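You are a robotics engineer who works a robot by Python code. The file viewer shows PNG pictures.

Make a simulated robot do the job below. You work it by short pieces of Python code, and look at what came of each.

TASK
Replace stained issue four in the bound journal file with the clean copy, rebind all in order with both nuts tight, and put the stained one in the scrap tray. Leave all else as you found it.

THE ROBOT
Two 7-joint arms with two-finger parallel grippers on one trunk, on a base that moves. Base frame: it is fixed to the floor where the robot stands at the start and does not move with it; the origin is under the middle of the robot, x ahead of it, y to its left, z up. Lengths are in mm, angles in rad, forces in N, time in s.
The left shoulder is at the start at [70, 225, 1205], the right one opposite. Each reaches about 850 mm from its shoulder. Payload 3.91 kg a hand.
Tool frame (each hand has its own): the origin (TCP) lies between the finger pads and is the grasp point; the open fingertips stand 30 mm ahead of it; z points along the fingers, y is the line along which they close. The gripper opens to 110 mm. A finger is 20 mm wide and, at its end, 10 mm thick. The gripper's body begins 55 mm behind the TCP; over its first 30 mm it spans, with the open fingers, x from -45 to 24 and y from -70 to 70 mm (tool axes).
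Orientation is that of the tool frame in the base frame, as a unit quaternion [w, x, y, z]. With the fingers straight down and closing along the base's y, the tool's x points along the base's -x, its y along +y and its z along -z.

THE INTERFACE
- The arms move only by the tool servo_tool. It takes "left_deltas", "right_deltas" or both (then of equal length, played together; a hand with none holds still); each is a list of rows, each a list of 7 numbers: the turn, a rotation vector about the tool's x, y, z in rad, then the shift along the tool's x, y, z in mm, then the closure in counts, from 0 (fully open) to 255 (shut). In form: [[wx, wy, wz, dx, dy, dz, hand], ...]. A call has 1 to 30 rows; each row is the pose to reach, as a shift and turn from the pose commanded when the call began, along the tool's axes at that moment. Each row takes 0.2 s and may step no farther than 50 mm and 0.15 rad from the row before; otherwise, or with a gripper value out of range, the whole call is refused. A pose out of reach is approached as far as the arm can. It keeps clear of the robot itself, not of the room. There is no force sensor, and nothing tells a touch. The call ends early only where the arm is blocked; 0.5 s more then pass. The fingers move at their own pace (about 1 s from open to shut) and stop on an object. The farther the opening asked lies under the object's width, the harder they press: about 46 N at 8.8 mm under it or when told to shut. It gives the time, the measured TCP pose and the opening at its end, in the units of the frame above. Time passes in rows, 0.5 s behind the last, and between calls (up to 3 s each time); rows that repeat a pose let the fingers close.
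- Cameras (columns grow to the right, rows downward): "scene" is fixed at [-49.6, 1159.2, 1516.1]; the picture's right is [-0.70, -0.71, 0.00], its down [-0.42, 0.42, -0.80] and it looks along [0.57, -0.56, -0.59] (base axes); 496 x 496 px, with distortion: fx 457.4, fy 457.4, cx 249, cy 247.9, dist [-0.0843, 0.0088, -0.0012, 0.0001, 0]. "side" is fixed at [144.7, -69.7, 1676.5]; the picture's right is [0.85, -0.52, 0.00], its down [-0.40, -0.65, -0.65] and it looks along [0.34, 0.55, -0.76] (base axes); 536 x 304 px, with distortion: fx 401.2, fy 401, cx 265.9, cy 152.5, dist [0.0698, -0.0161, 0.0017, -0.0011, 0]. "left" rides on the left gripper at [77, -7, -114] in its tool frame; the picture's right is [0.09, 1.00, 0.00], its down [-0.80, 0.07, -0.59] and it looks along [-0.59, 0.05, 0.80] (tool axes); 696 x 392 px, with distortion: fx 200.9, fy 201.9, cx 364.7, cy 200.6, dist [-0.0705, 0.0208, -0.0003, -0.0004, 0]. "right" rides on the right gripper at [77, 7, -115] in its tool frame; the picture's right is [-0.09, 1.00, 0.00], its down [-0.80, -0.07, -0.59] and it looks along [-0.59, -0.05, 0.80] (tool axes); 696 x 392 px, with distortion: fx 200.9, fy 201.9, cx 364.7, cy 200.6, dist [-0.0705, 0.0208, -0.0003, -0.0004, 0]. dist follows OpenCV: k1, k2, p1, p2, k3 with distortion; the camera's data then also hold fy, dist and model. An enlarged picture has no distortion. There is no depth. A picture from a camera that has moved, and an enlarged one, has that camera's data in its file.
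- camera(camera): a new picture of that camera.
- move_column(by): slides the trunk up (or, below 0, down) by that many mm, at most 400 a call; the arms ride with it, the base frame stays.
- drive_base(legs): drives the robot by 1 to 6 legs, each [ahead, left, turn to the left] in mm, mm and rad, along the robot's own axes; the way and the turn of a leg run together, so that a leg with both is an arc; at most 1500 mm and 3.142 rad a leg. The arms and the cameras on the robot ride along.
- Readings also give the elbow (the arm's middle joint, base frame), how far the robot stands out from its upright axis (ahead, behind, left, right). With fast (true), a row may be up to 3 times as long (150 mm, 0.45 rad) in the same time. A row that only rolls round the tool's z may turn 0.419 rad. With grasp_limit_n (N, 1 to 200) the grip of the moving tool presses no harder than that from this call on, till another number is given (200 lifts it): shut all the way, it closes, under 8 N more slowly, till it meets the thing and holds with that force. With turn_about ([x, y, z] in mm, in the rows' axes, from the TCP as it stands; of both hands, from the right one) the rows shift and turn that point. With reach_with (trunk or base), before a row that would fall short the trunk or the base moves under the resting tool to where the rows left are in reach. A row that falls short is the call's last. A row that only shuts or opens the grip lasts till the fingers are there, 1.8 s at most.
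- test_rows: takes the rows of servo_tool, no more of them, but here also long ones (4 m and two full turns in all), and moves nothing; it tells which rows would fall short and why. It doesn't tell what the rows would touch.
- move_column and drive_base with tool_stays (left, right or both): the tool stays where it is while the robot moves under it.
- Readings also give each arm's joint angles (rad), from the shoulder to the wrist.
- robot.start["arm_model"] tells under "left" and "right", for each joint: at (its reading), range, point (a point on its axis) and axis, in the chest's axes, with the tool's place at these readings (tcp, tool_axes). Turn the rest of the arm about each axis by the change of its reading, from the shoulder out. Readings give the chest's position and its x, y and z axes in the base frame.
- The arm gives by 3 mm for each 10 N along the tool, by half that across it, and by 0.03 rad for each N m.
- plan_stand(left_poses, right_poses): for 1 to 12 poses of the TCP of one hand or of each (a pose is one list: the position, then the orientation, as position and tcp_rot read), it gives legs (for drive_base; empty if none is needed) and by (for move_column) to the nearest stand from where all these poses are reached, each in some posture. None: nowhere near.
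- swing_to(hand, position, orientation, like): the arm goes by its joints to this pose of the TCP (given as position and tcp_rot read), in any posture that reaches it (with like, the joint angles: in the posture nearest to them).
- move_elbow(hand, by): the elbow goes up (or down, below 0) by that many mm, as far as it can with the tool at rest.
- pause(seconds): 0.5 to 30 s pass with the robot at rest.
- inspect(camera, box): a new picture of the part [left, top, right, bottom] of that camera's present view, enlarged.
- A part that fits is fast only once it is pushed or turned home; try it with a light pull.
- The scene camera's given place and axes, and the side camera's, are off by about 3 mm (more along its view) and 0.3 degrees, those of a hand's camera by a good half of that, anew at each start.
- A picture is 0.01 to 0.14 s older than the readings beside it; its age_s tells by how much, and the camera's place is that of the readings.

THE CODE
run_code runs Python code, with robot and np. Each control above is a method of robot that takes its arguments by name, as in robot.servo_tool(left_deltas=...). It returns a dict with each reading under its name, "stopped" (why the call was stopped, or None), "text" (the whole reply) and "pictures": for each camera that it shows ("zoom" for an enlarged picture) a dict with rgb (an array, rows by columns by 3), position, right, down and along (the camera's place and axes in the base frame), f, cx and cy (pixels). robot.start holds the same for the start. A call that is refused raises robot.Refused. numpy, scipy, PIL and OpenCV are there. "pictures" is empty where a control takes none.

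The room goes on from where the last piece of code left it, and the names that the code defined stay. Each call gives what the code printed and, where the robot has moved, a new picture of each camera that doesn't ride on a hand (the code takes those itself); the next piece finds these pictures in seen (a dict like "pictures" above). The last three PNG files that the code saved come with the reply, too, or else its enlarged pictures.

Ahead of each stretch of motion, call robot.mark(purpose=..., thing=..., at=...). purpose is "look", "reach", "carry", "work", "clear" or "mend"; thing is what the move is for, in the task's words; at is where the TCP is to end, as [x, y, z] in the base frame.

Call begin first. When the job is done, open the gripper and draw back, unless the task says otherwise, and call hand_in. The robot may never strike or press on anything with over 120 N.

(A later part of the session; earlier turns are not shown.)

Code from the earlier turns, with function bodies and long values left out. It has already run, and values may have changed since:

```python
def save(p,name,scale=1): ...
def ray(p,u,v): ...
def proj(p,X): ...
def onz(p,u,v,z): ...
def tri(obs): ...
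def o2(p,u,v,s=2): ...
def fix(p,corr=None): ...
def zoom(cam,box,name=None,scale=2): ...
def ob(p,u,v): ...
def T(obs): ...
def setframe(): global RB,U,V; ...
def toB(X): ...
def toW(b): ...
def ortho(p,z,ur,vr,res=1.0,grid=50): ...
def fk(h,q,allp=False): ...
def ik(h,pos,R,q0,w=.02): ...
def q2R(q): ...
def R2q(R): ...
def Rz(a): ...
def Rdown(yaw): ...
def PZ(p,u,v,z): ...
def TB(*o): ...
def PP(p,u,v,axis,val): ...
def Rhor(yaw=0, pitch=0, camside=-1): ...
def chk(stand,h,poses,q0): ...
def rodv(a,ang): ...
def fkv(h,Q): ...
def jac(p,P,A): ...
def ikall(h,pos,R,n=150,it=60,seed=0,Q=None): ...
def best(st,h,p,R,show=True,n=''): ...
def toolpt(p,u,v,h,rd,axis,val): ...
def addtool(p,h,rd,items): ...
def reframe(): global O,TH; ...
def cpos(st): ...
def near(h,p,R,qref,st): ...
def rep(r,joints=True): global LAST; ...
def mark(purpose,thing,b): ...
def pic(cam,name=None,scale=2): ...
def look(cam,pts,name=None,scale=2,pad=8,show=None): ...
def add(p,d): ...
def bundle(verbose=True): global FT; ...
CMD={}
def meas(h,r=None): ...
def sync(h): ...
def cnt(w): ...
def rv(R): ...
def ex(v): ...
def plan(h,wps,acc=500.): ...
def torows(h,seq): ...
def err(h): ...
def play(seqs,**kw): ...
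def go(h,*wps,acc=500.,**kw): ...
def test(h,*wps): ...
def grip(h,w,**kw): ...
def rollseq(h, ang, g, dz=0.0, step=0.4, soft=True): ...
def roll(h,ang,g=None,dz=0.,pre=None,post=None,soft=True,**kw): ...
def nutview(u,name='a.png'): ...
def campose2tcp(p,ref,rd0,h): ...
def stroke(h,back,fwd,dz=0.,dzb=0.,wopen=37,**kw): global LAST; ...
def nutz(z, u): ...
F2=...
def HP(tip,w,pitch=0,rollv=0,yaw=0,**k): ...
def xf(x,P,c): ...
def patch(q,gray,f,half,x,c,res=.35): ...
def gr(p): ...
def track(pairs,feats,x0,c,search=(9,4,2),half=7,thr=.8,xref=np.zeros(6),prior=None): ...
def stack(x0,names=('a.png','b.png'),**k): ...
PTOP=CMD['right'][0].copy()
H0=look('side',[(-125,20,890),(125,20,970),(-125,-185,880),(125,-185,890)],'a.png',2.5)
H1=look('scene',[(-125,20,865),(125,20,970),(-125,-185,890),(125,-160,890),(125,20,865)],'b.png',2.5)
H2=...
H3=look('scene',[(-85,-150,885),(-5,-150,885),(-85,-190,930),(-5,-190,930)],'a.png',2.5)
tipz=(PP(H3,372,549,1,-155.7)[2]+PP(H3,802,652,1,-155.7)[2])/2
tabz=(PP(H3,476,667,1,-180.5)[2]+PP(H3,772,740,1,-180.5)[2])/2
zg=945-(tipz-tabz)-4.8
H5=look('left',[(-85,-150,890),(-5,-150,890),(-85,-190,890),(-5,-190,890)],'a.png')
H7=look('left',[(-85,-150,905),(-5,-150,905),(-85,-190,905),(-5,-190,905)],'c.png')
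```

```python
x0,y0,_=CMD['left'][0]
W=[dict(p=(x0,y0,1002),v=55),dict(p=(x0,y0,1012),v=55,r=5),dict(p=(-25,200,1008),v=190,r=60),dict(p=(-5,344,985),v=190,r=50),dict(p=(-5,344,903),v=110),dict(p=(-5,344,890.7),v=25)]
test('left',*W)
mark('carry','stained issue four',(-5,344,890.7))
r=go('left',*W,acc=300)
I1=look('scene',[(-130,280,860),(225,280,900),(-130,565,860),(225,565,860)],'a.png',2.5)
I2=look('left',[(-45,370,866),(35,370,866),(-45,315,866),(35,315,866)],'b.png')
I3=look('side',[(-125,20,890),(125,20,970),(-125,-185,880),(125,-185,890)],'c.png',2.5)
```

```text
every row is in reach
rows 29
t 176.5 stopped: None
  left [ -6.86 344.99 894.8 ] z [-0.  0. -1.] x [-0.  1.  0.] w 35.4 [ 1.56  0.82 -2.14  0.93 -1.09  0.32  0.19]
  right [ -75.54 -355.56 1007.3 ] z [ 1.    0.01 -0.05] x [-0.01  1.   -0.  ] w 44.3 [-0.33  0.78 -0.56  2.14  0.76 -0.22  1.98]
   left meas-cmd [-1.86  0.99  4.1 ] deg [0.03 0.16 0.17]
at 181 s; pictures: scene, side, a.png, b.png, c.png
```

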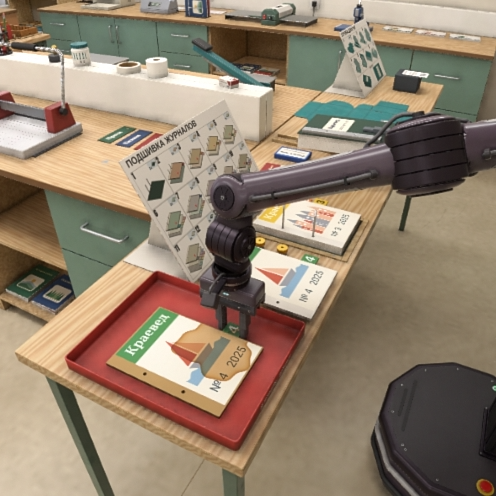

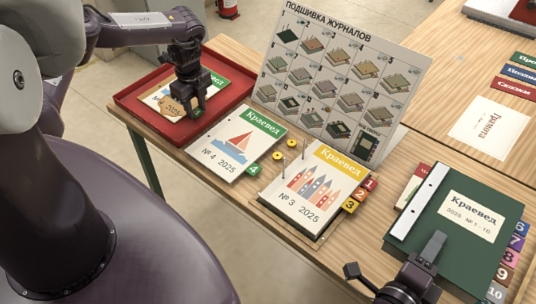

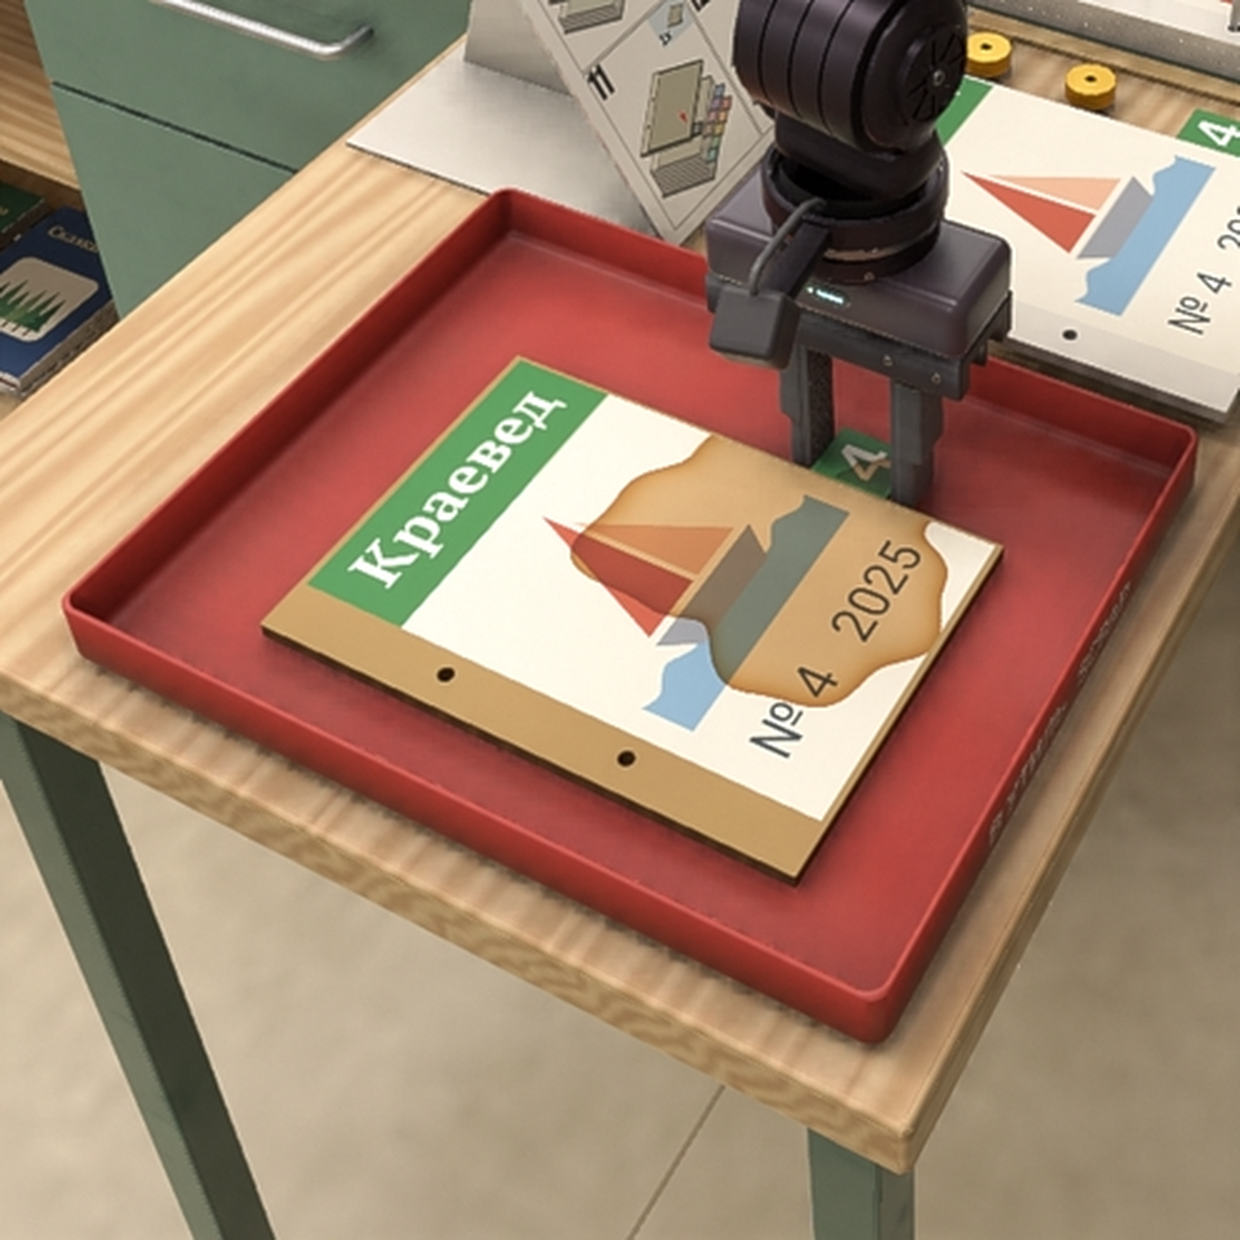

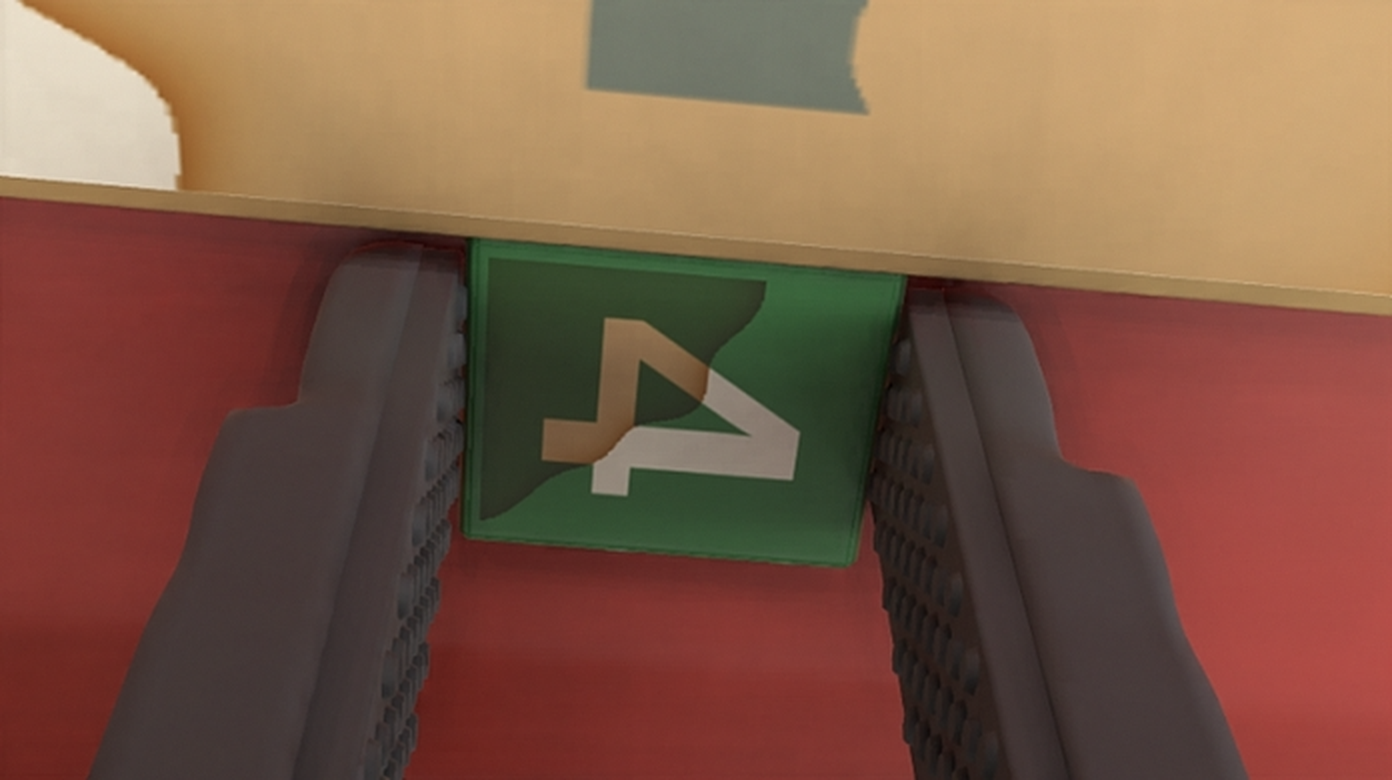

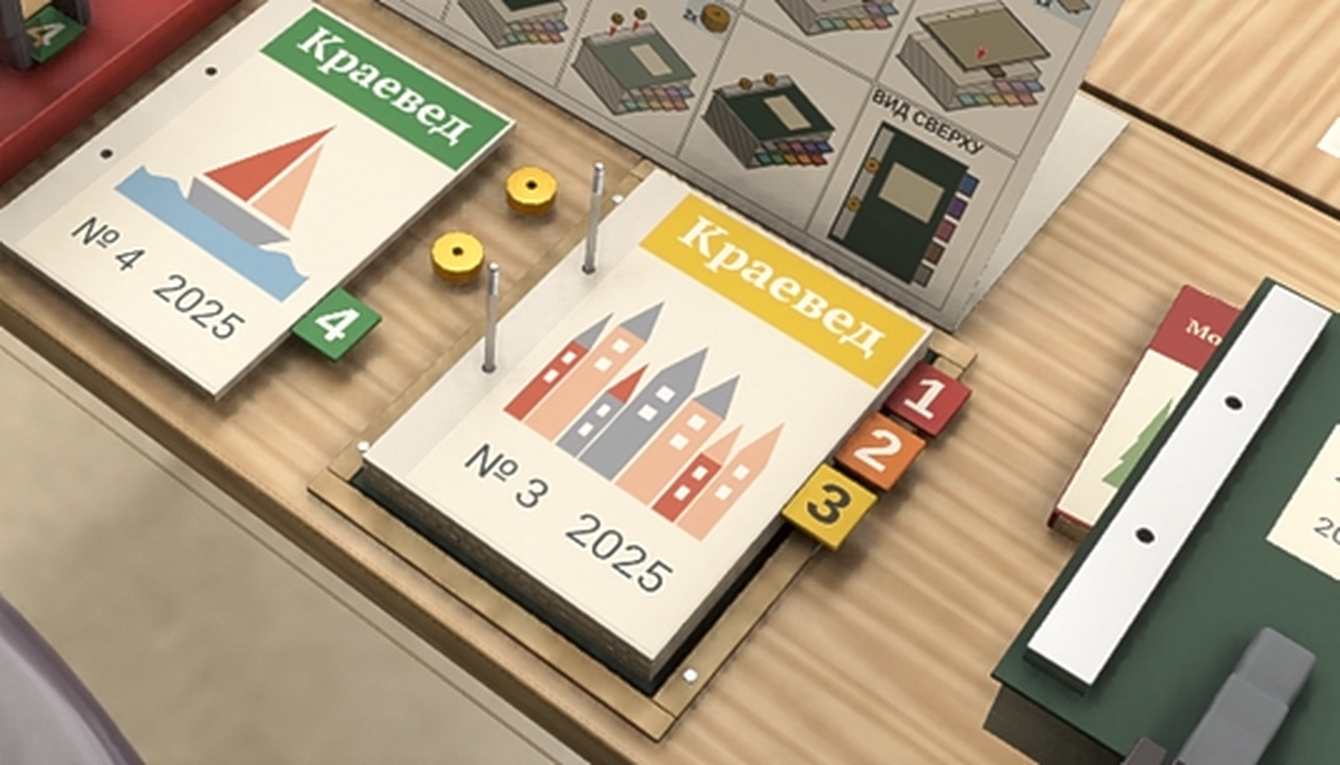

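```python
CLEANREF=(look('scene',[(-135,62,878),(105,62,878),(-135,260,878),(105,260,878)],None,2.5,pad=5),look('side',[(-135,62,878),(105,62,878),(-135,260,878),(105,260,878)],None,2.5,pad=5))
mark('clear','stained issue four',(-5,344,950))
p,R=CMD['left']
r=play({'left':[(p+[0,0,3.5],R,255),(p+[0,0,3.5],R,cnt(48))]})
mark('reach','clean copy',(-61,80,925))
r=go('left',dict(p=(-5,344,965),v=150,r=30),dict(p=(-61,80,975),v=220,r=40),dict(p=(-61,80,925),v=100))
J1=look('scene',[(-100,60,870),(-20,60,870),(-100,100,915),(-20,100,915)],'a.png',2.5)
J2=look('left',[(-100,95,877),(-20,95,877),(-100,55,877),(-20,55,877),(-61,80,895)],'b.png')
J3=look('scene',[(-125,20,865),(125,20,970),(-125,-185,930),(125,-160,900),(125,20,865),(-135,260,870)],'c.png',2.5)
```

```text
t 186.1 stopped: None
  left [ -6.2  344.14 895.  ] z [-0.  0. -1.] x [-0.  1.  0.] w 48.5 [ 1.57  0.82 -2.13  0.93 -1.1   0.32  0.19]
  right [ -75.09 -355.5  1007.1 ] z [ 1.    0.01 -0.05] x [-0.01  1.   -0.  ] w 44.3 [-0.33  0.78 -0.56  2.14  0.76 -0.22  1.98]
   left meas-cmd [-1.2   0.14  0.8 ] deg [0.12 0.23 0.17]
rows 13
t 190.0 stopped: None
  left [-60.95  79.65 925.1 ] z [-0.01  0.   -1.  ] x [-0.  1.  0.] w 48.5 [ 1.68  0.67 -2.03  1.62 -1.18  0.06  0.94]
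  right [ -74.15 -356.76 1007.6 ] z [ 1.    0.01 -0.05] x [-0.01  1.   -0.  ] w 44.3 [-0.33  0.78 -0.55  2.15  0.76 -0.22  1.98]
   left meas-cmd [ 0.05 -0.35  0.1 ] deg [0.21 0.29 0.17]
at 194 s; pictures: scene, side, a.png, b.png, c.png
```

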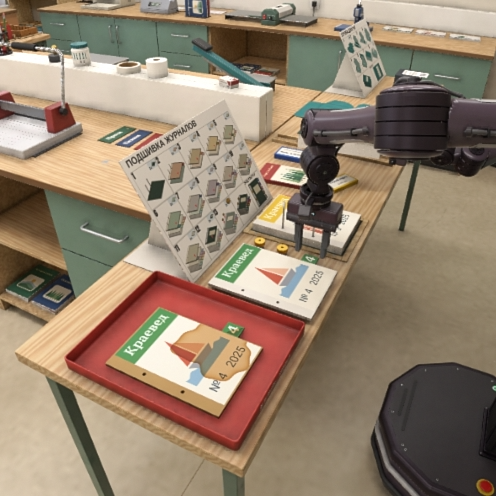

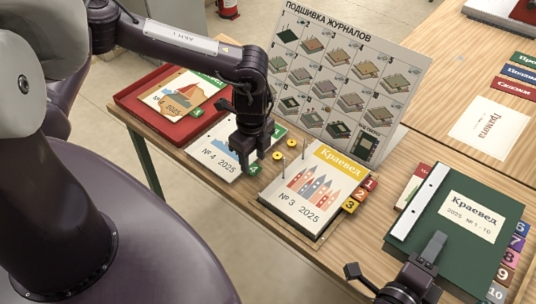

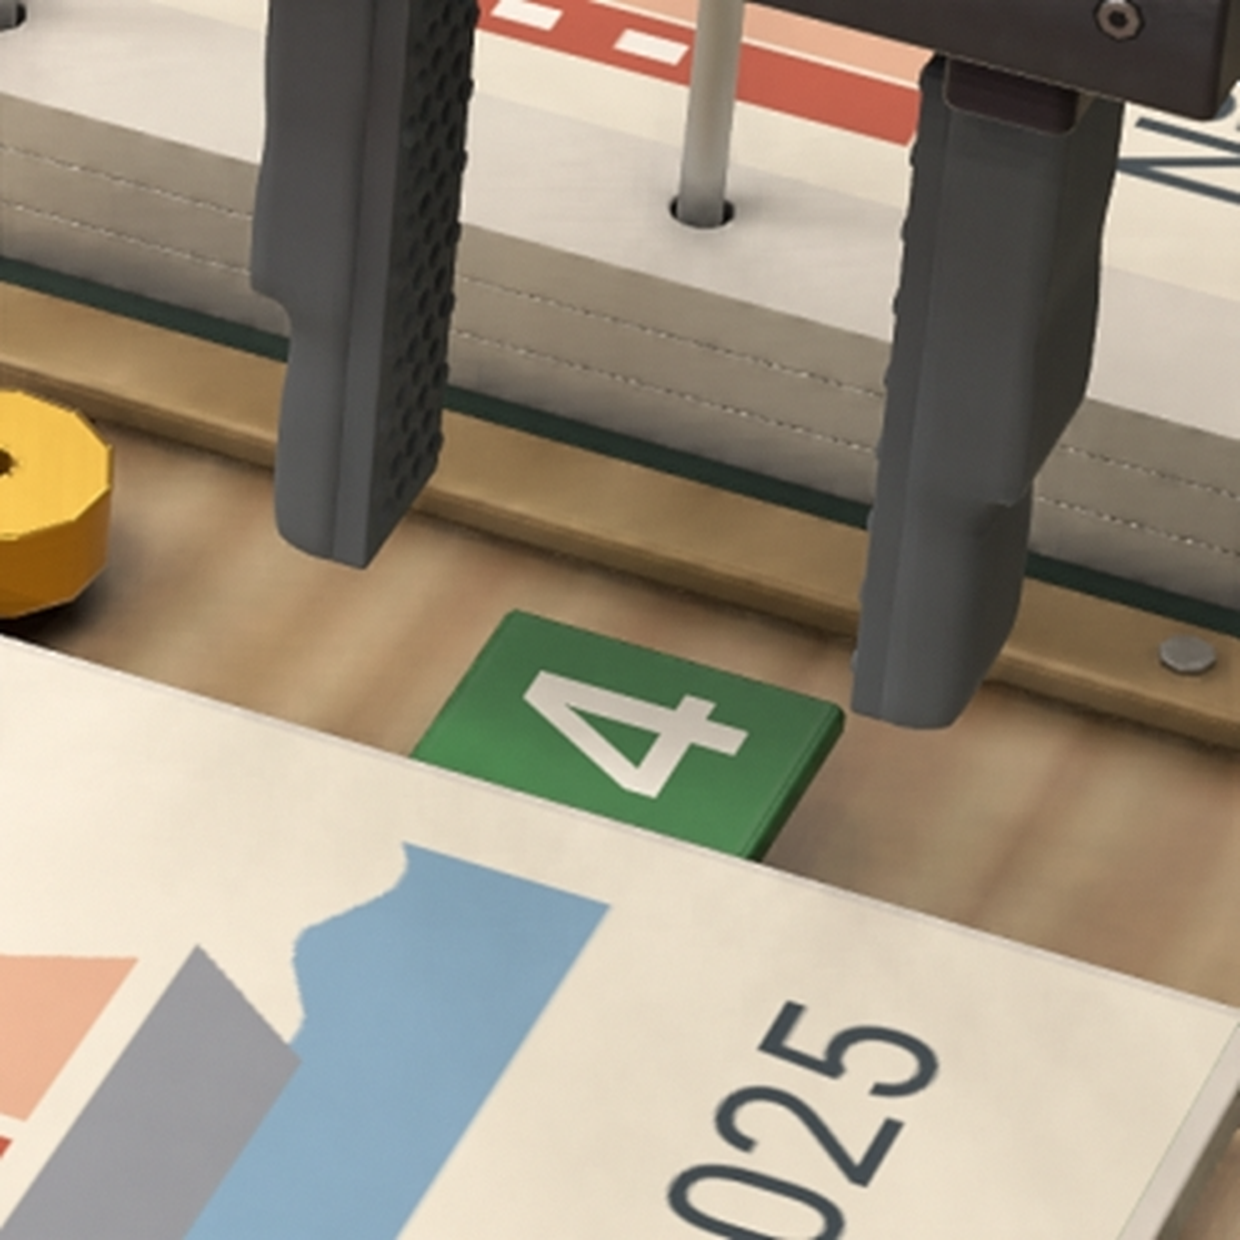

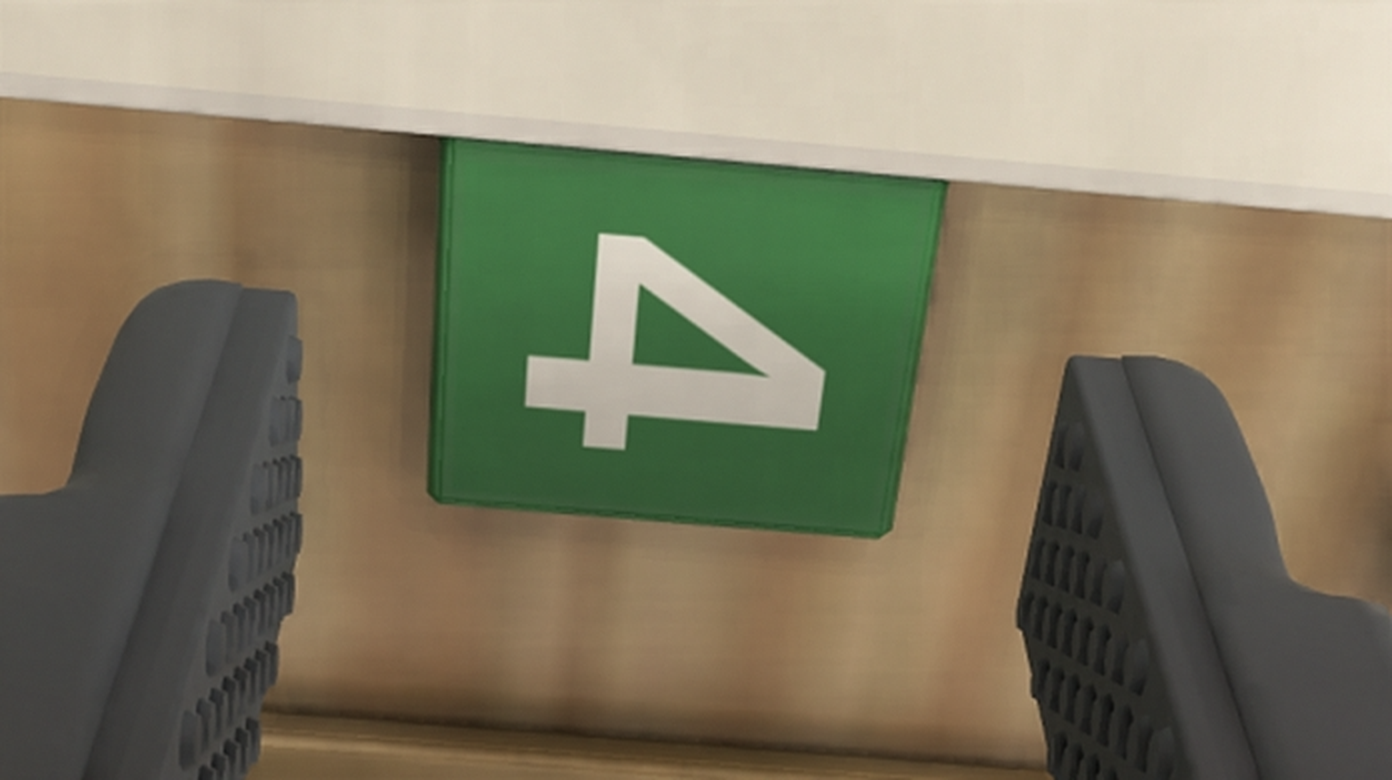

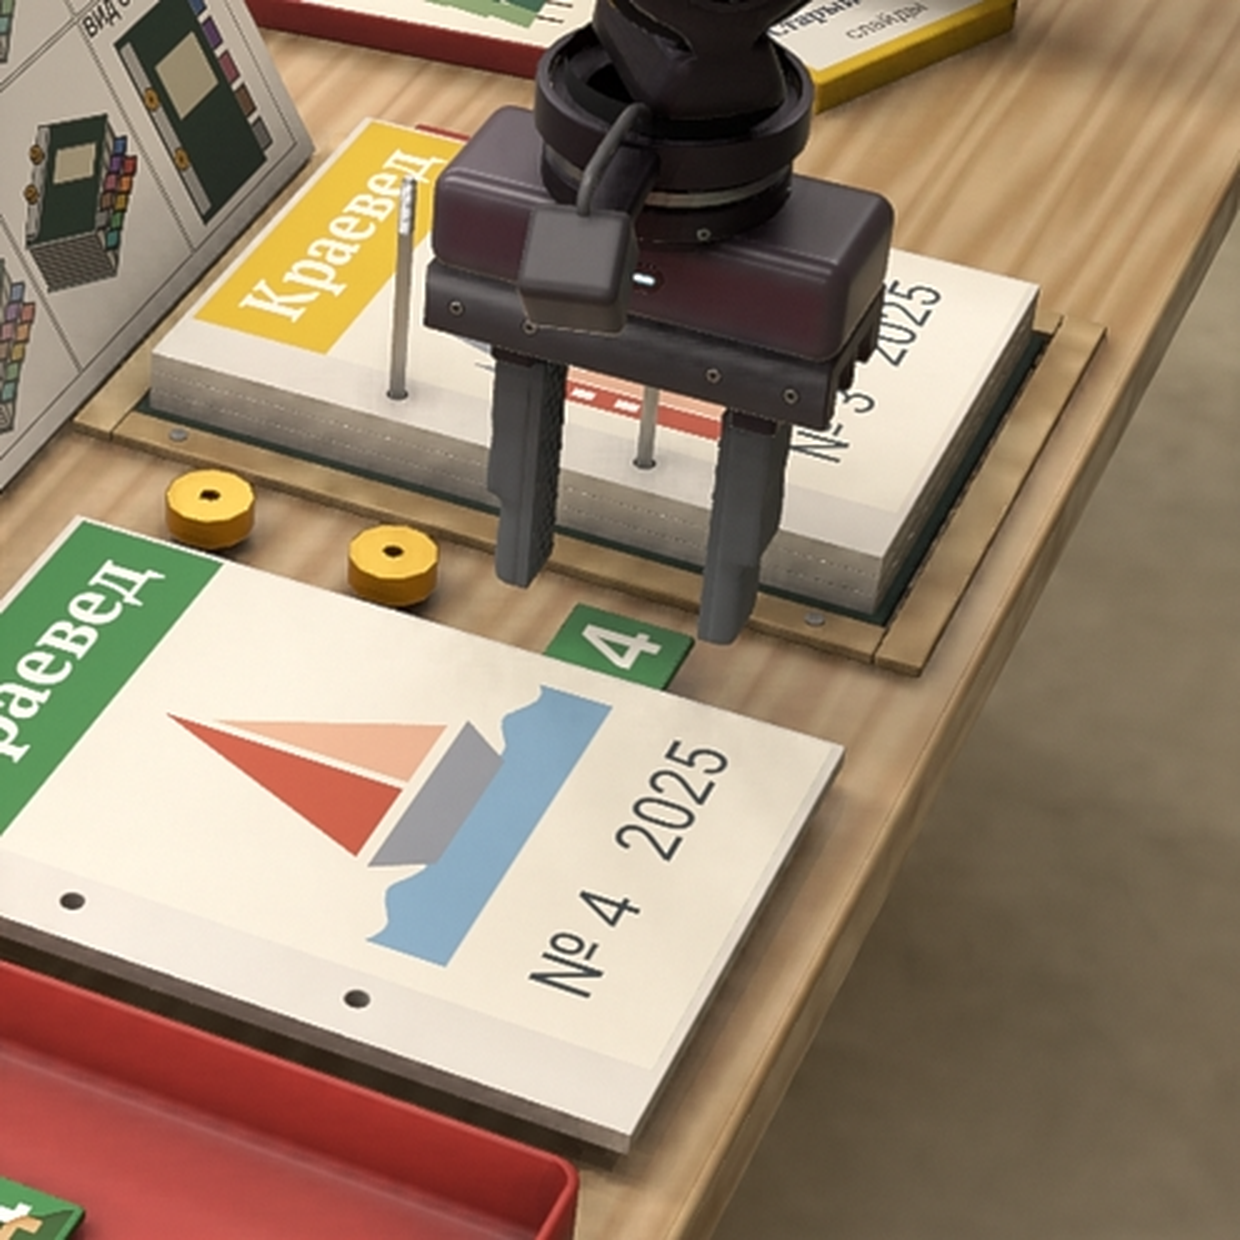

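```python
t1,t2=PP(J1,364,569,1,89.6),PP(J1,851,712,1,89.6); b1,b2=PP(J1,515,610,1,64),PP(J1,840,706,1,64); print(t1,t2,b1,b2)
zg2=925-((t1[2]+t2[2])-(b1[2]+b2[2]))/2-4.8; print(zg2); assert 897<zg2<903
r=go('left',dict(p=(-61,80,zg2),v=50),acc=200)
r=grip('left',0)
TC=np.array([-61,80,zg2])-np.array([-14.9,245.05,0])+np.array([1.0,0.85,0]); print(TC)
mark('carry','clean copy',(TC[0],TC[1],zg2+14))
r=go('left',dict(p=(-61,80,zg2+20),v=50),dict(p=(-61,80,zg2+112),v=130,r=18),dict(p=(TC[0],TC[1],zg2+110),v=180,r=10),dict(p=(TC[0],TC[1],zg2+97),v=40),acc=300)
K1=look('scene',[(-60,25,945),(60,25,945),(-60,-20,985),(60,-20,985)],'a.png',2.5,pad=4)
K2=look('side',[(-60,25,945),(60,25,945),(-60,-20,985),(60,-20,985)],'b.png',2.5,pad=4)
K3=look('scene',[(-125,20,890),(125,20,990),(-125,-185,990),(125,-160,990),(125,20,890)],'c.png',2.5)
```

```text
[-36.19  89.6  896.95] [-86.23  89.6  896.95] [-43.59  64.   877.38] [-77.89  64.   877.31]
900.5999619326292
rows 4
t 197.1 stopped: None
  left [-61.93  80.51 899.9 ] z [-0.01  0.   -1.  ] x [-0.  1.  0.] w 48.5 [ 1.62  0.65 -2.06  1.58 -1.12  0.04  0.93]
  right [ -73.99 -356.61 1007.7 ] z [ 1.    0.01 -0.05] x [-0.01  1.   -0.  ] w 44.3 [-0.33  0.78 -0.56  2.14  0.76 -0.22  1.98]
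   left meas-cmd [-0.93  0.51 -0.7 ] deg [0.21 0.29 0.17]
t 198.4 stopped: None
  left [-61.48  80.89 900.4 ] z [-0.   -0.01 -1.  ] x [-0.01  1.   -0.01] w 35.2 [ 1.62  0.66 -2.05  1.58 -1.11  0.04  0.93]
  right [ -74.08 -356.57 1007.7 ] z [ 1.    0.01 -0.05] x [-0.01  1.   -0.  ] w 44.3 [-0.33  0.78 -0.56  2.14  0.76 -0.22  1.98]
   left meas-cmd [-0.48  0.89 -0.2 ] deg [-0.29  0.21  0.33]
[ -45.1 -164.2  900.6]
rows 16
t 202.4 stopped: None
  left [ -45.13 -164.87  999.  ] z [-0.01 -0.   -1.  ] x [-0.  1. -0.] w 35.2 [ 1.78 -0.02 -1.97  1.25 -1.25  0.32  1.28]
  right [ -73.92 -357.05 1007.6 ] z [ 1.    0.01 -0.05] x [-0.01  1.    0.  ] w 44.3 [-0.33  0.78 -0.56  2.15  0.76 -0.22  1.98]
   left meas-cmd [-0.03 -0.67  1.4 ] deg [-0.08  0.51  0.23]
at 206 s; pictures: scene, side, a.png, b.png, c.png
```

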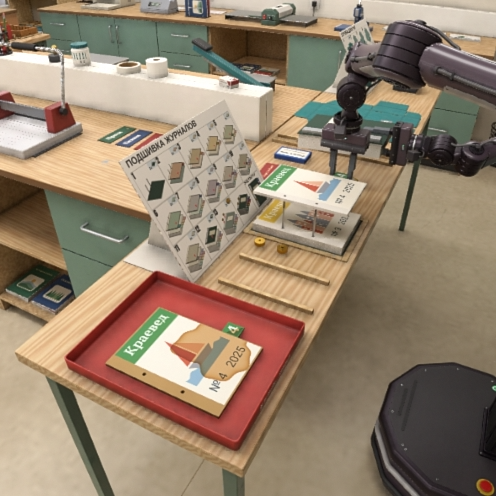

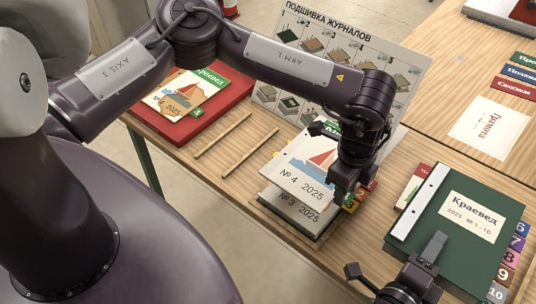

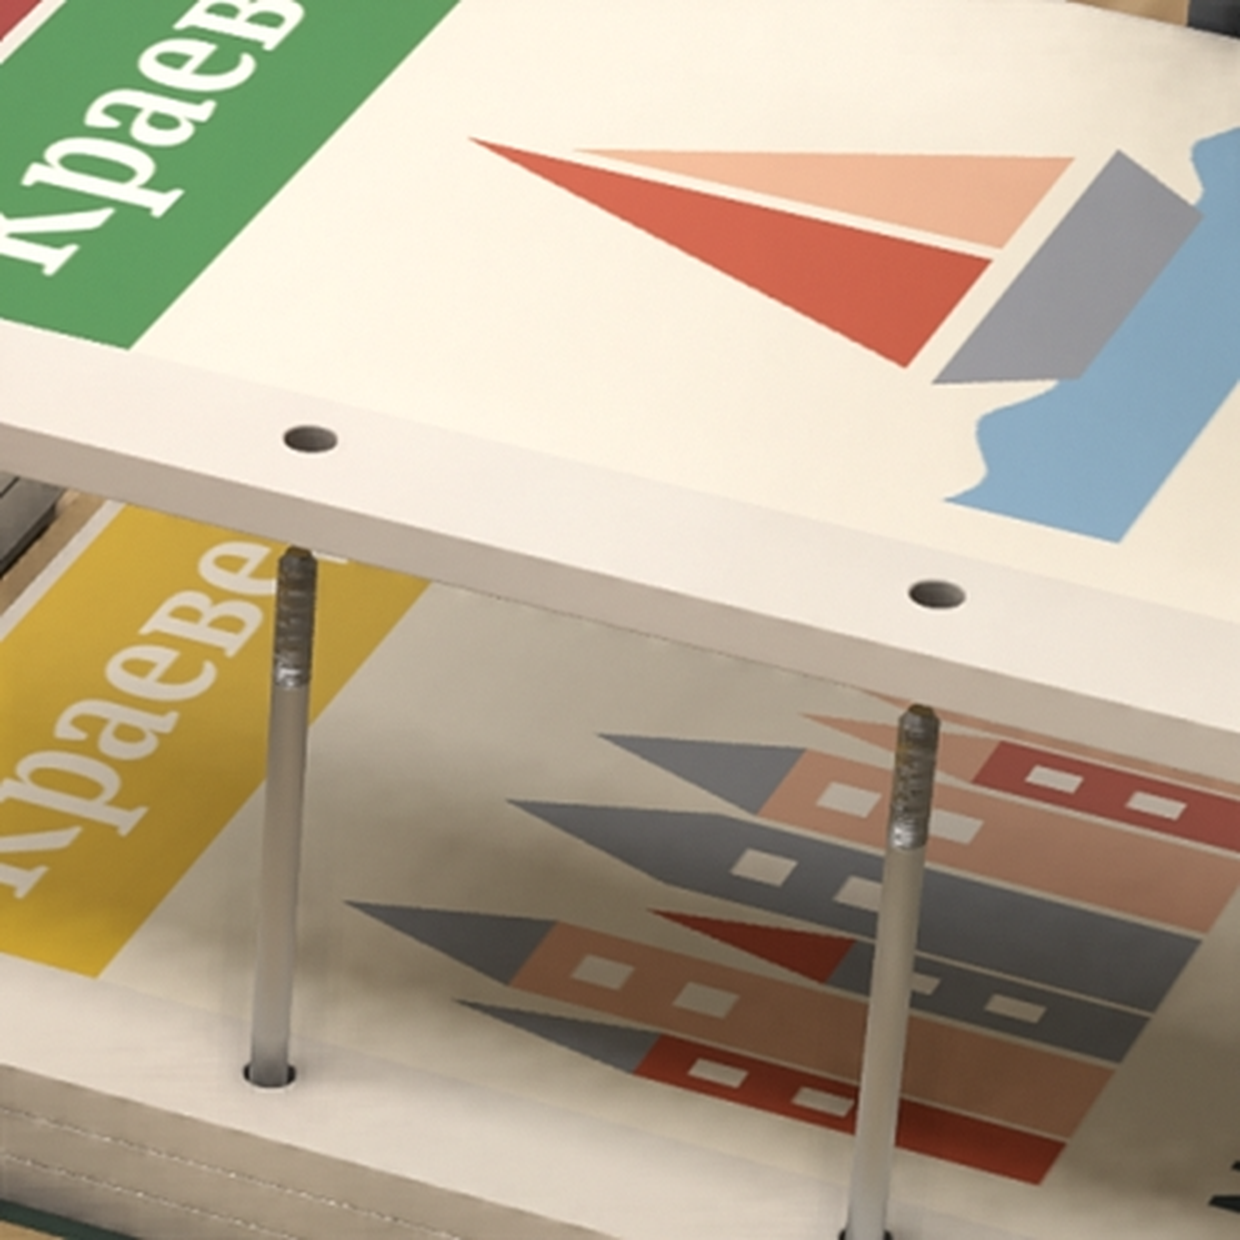

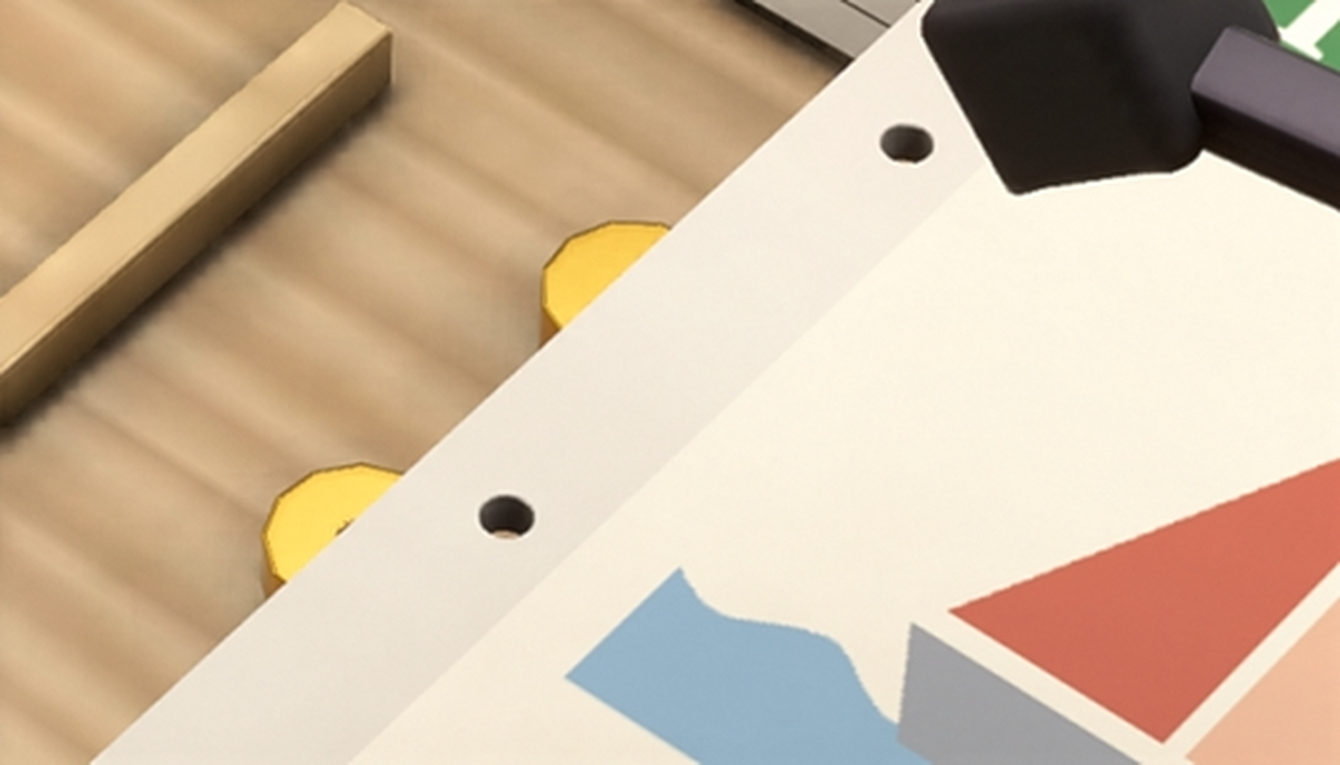

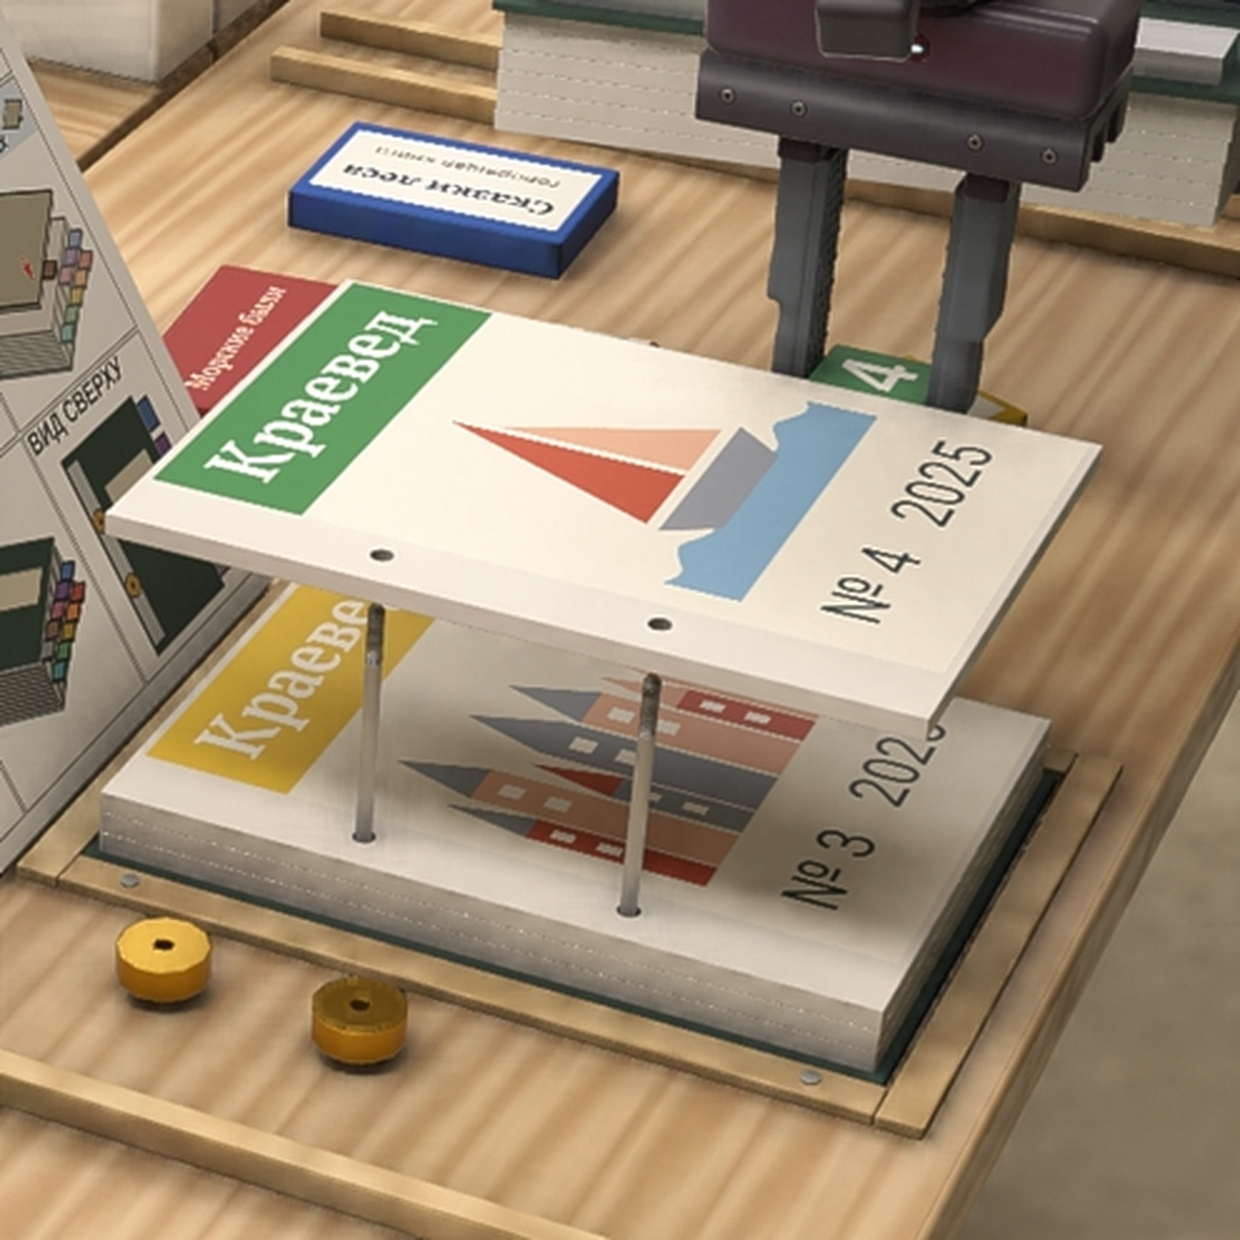

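```python
hN,_=TB((K1,937,594),(K2,507,517)); hF,_=TB((K1,310,438),(K2,907,143))
print(hN,hF); print('posts',PP(K1,919,709,1,.8),PP(K1,298,552,1,.9))
```

```text
[-39.11  -0.61 976.93] [ 40.98  -0.82 976.78]
posts [-38.87   0.8  961.82] [ 40.99   0.9  961.79]
at 206 s; pictures: none, as the robot has not moved
```

```python
p,R=CMD['left']; p=p+[0.1,1.55,0]
r=go('left',dict(p=p+[0,0,-3],v=10,r=1),dict(p=p+[0,0,-24],v=18),acc=100)
K1=look('scene',[(-60,25,935),(60,25,935),(-60,-20,975),(60,-20,975)],'a.png',2.5,pad=4)
K2=look('side',[(-60,25,935),(60,25,935),(-60,-20,975),(60,-20,975)],'b.png',2.5,pad=4)
```

```text
rows 9
t 211.3 stopped: None
  left [ -46.11 -163.06  973.8 ] z [-0.01 -0.   -1.  ] x [-0.  1. -0.] w 35.2 [ 1.75 -0.03 -2.01  1.24 -1.2   0.31  1.29]
  right [ -73.99 -357.24 1007.4 ] z [ 1.    0.01 -0.05] x [-0.01  1.   -0.  ] w 44.3 [-0.33  0.78 -0.56  2.15  0.76 -0.22  1.98]
   left meas-cmd [-1.11 -0.41  0.2 ] deg [-0.08  0.51  0.07]
at 214 s; pictures: scene, side, a.png, b.png
```

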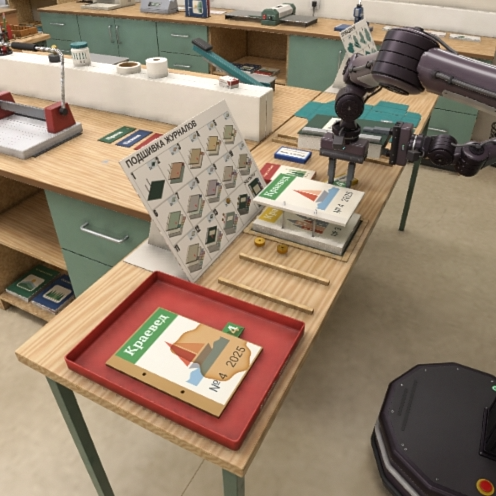

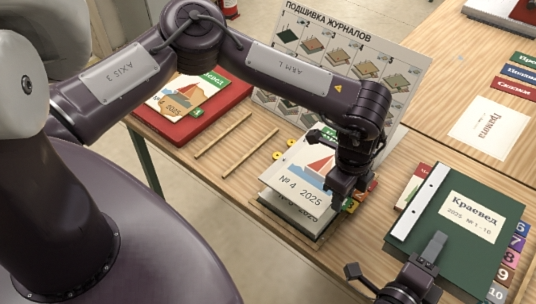

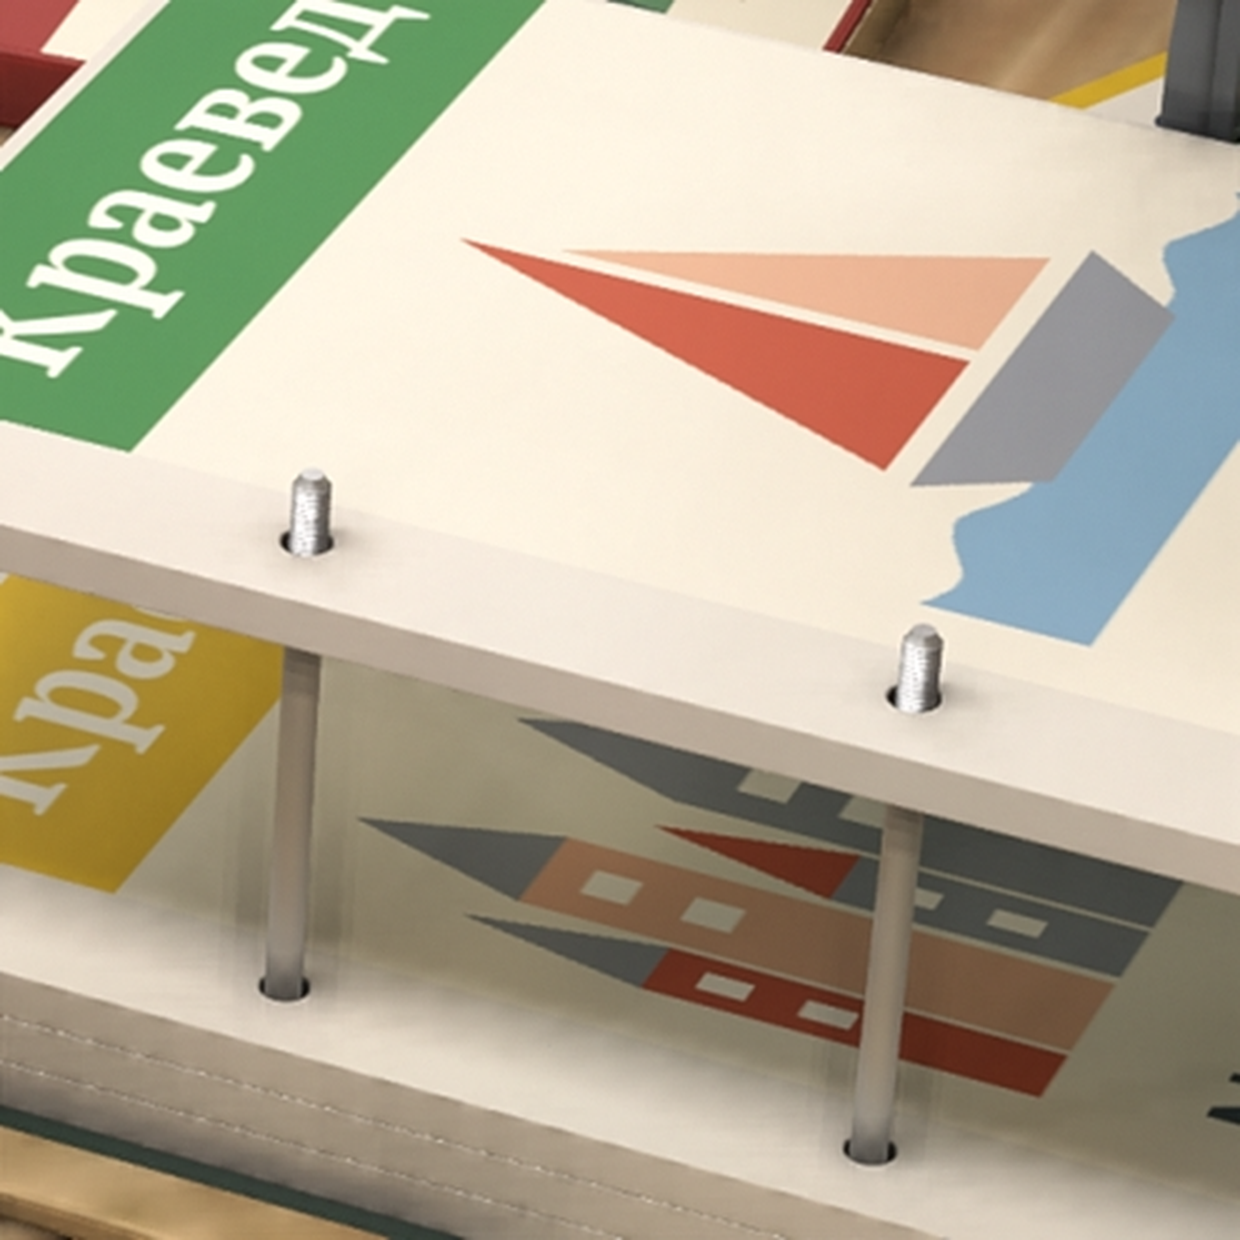

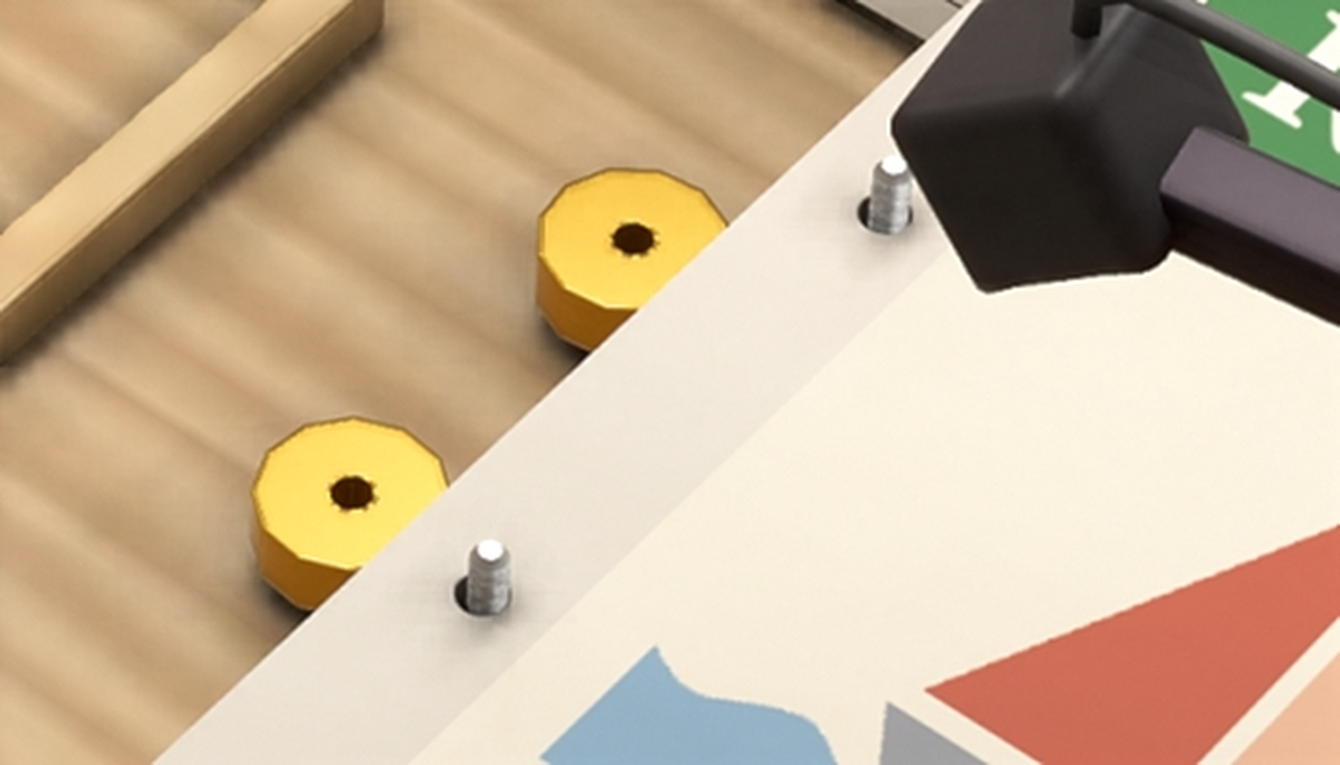

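```python
p,R=CMD['left']
mark('carry','clean copy',(p[0],p[1]-.4,913.8))
r=go('left',dict(p=(p[0],p[1]-.4,922),v=50),dict(p=(p[0],p[1]-.4,913.8),v=18),acc=200)
coff=np.mean([toB(fix(z)['position'])-np.array(t) for z,t in [(H2,(-45,-165.5,945)),(H5,(-44.8,-164.5,zg)),(H7,(-44.8,-164.5,zg+15)),(J2,(-61,80,925)),(F2,(10,70,1090))]],0); print(coff)
WL=np.array([41,0.9,0])-coff; WL[2]=1105
mark('clear','clean copy',WL)
r=grip('left',48)
r=go('left',dict(p=(p[0],p[1]-.4,1020),v=160,r=60),dict(p=WL,v=180))
K3=look('scene',[(-125,20,865),(125,20,970),(-125,-185,890),(125,-160,890),(125,20,865)],'a.png',2.5)
K4=look('side',[(-125,20,890),(125,20,970),(-125,-185,880),(125,-185,890)],'b.png',2.5)
K5=look('left',[(60,15,962),(20,-15,962),(-50,0,962),(-50,0,893)],'c.png',show=[(41,.9,962),(41,.9,893),(-38.9,.8,962)])
```

```text
rows 9
t 216.9 stopped: None
  left [ -45.13 -162.34  915.8 ] z [ 0.01 -0.   -1.  ] x [-0.01  1.   -0.  ] w 35.2 [ 1.63 -0.06 -2.06  1.17 -1.13  0.23  1.27]
  right [ -74.43 -356.98 1007.6 ] z [ 1.    0.01 -0.05] x [-0.01  1.   -0.  ] w 44.3 [-0.33  0.78 -0.56  2.15  0.76 -0.22  1.98]
   left meas-cmd [-0.13  0.71  2.  ] deg [-0.01 -0.57  0.33]
[ -4.99  80.87 117.5 ]
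t 218.3 stopped: None
  left [ -45.22 -162.62  915.1 ] z [-0.  0. -1.] x [-0.01  1.    0.  ] w 48.5 [ 1.63 -0.06 -2.06  1.16 -1.13  0.24  1.26]
  right [ -74.15 -357.08 1007.6 ] z [ 1.    0.01 -0.05] x [-0.01  1.   -0.  ] w 44.3 [-0.33  0.78 -0.56  2.15  0.76 -0.22  1.98]
   left meas-cmd [-0.22  0.43  1.3 ] deg [0.09 0.07 0.33]
rows 9
t 221.4 stopped: None
  left [  45.69  -80.19 1104.5 ] z [-0.  0. -1.] x [-0.01  1.    0.  ] w 48.5 [ 1.99 -0.01 -2.16  0.95 -1.33  0.67  0.93]
  right [ -74.08 -357.21 1007.5 ] z [ 1.    0.01 -0.05] x [-0.01  1.   -0.  ] w 44.3 [-0.33  0.78 -0.56  2.15  0.76 -0.22  1.98]
   left meas-cmd [-0.29 -0.22 -0.5 ] deg [0.09 0.07 0.33]
left (41, 0.9, 962) [1077.  392.]
left (41, 0.9, 893) [1072.  390.]
left (-38.9, 0.8, 962) [219. 293.]
at 226 s; pictures: scene, side, a.png, b.png, c.png
```

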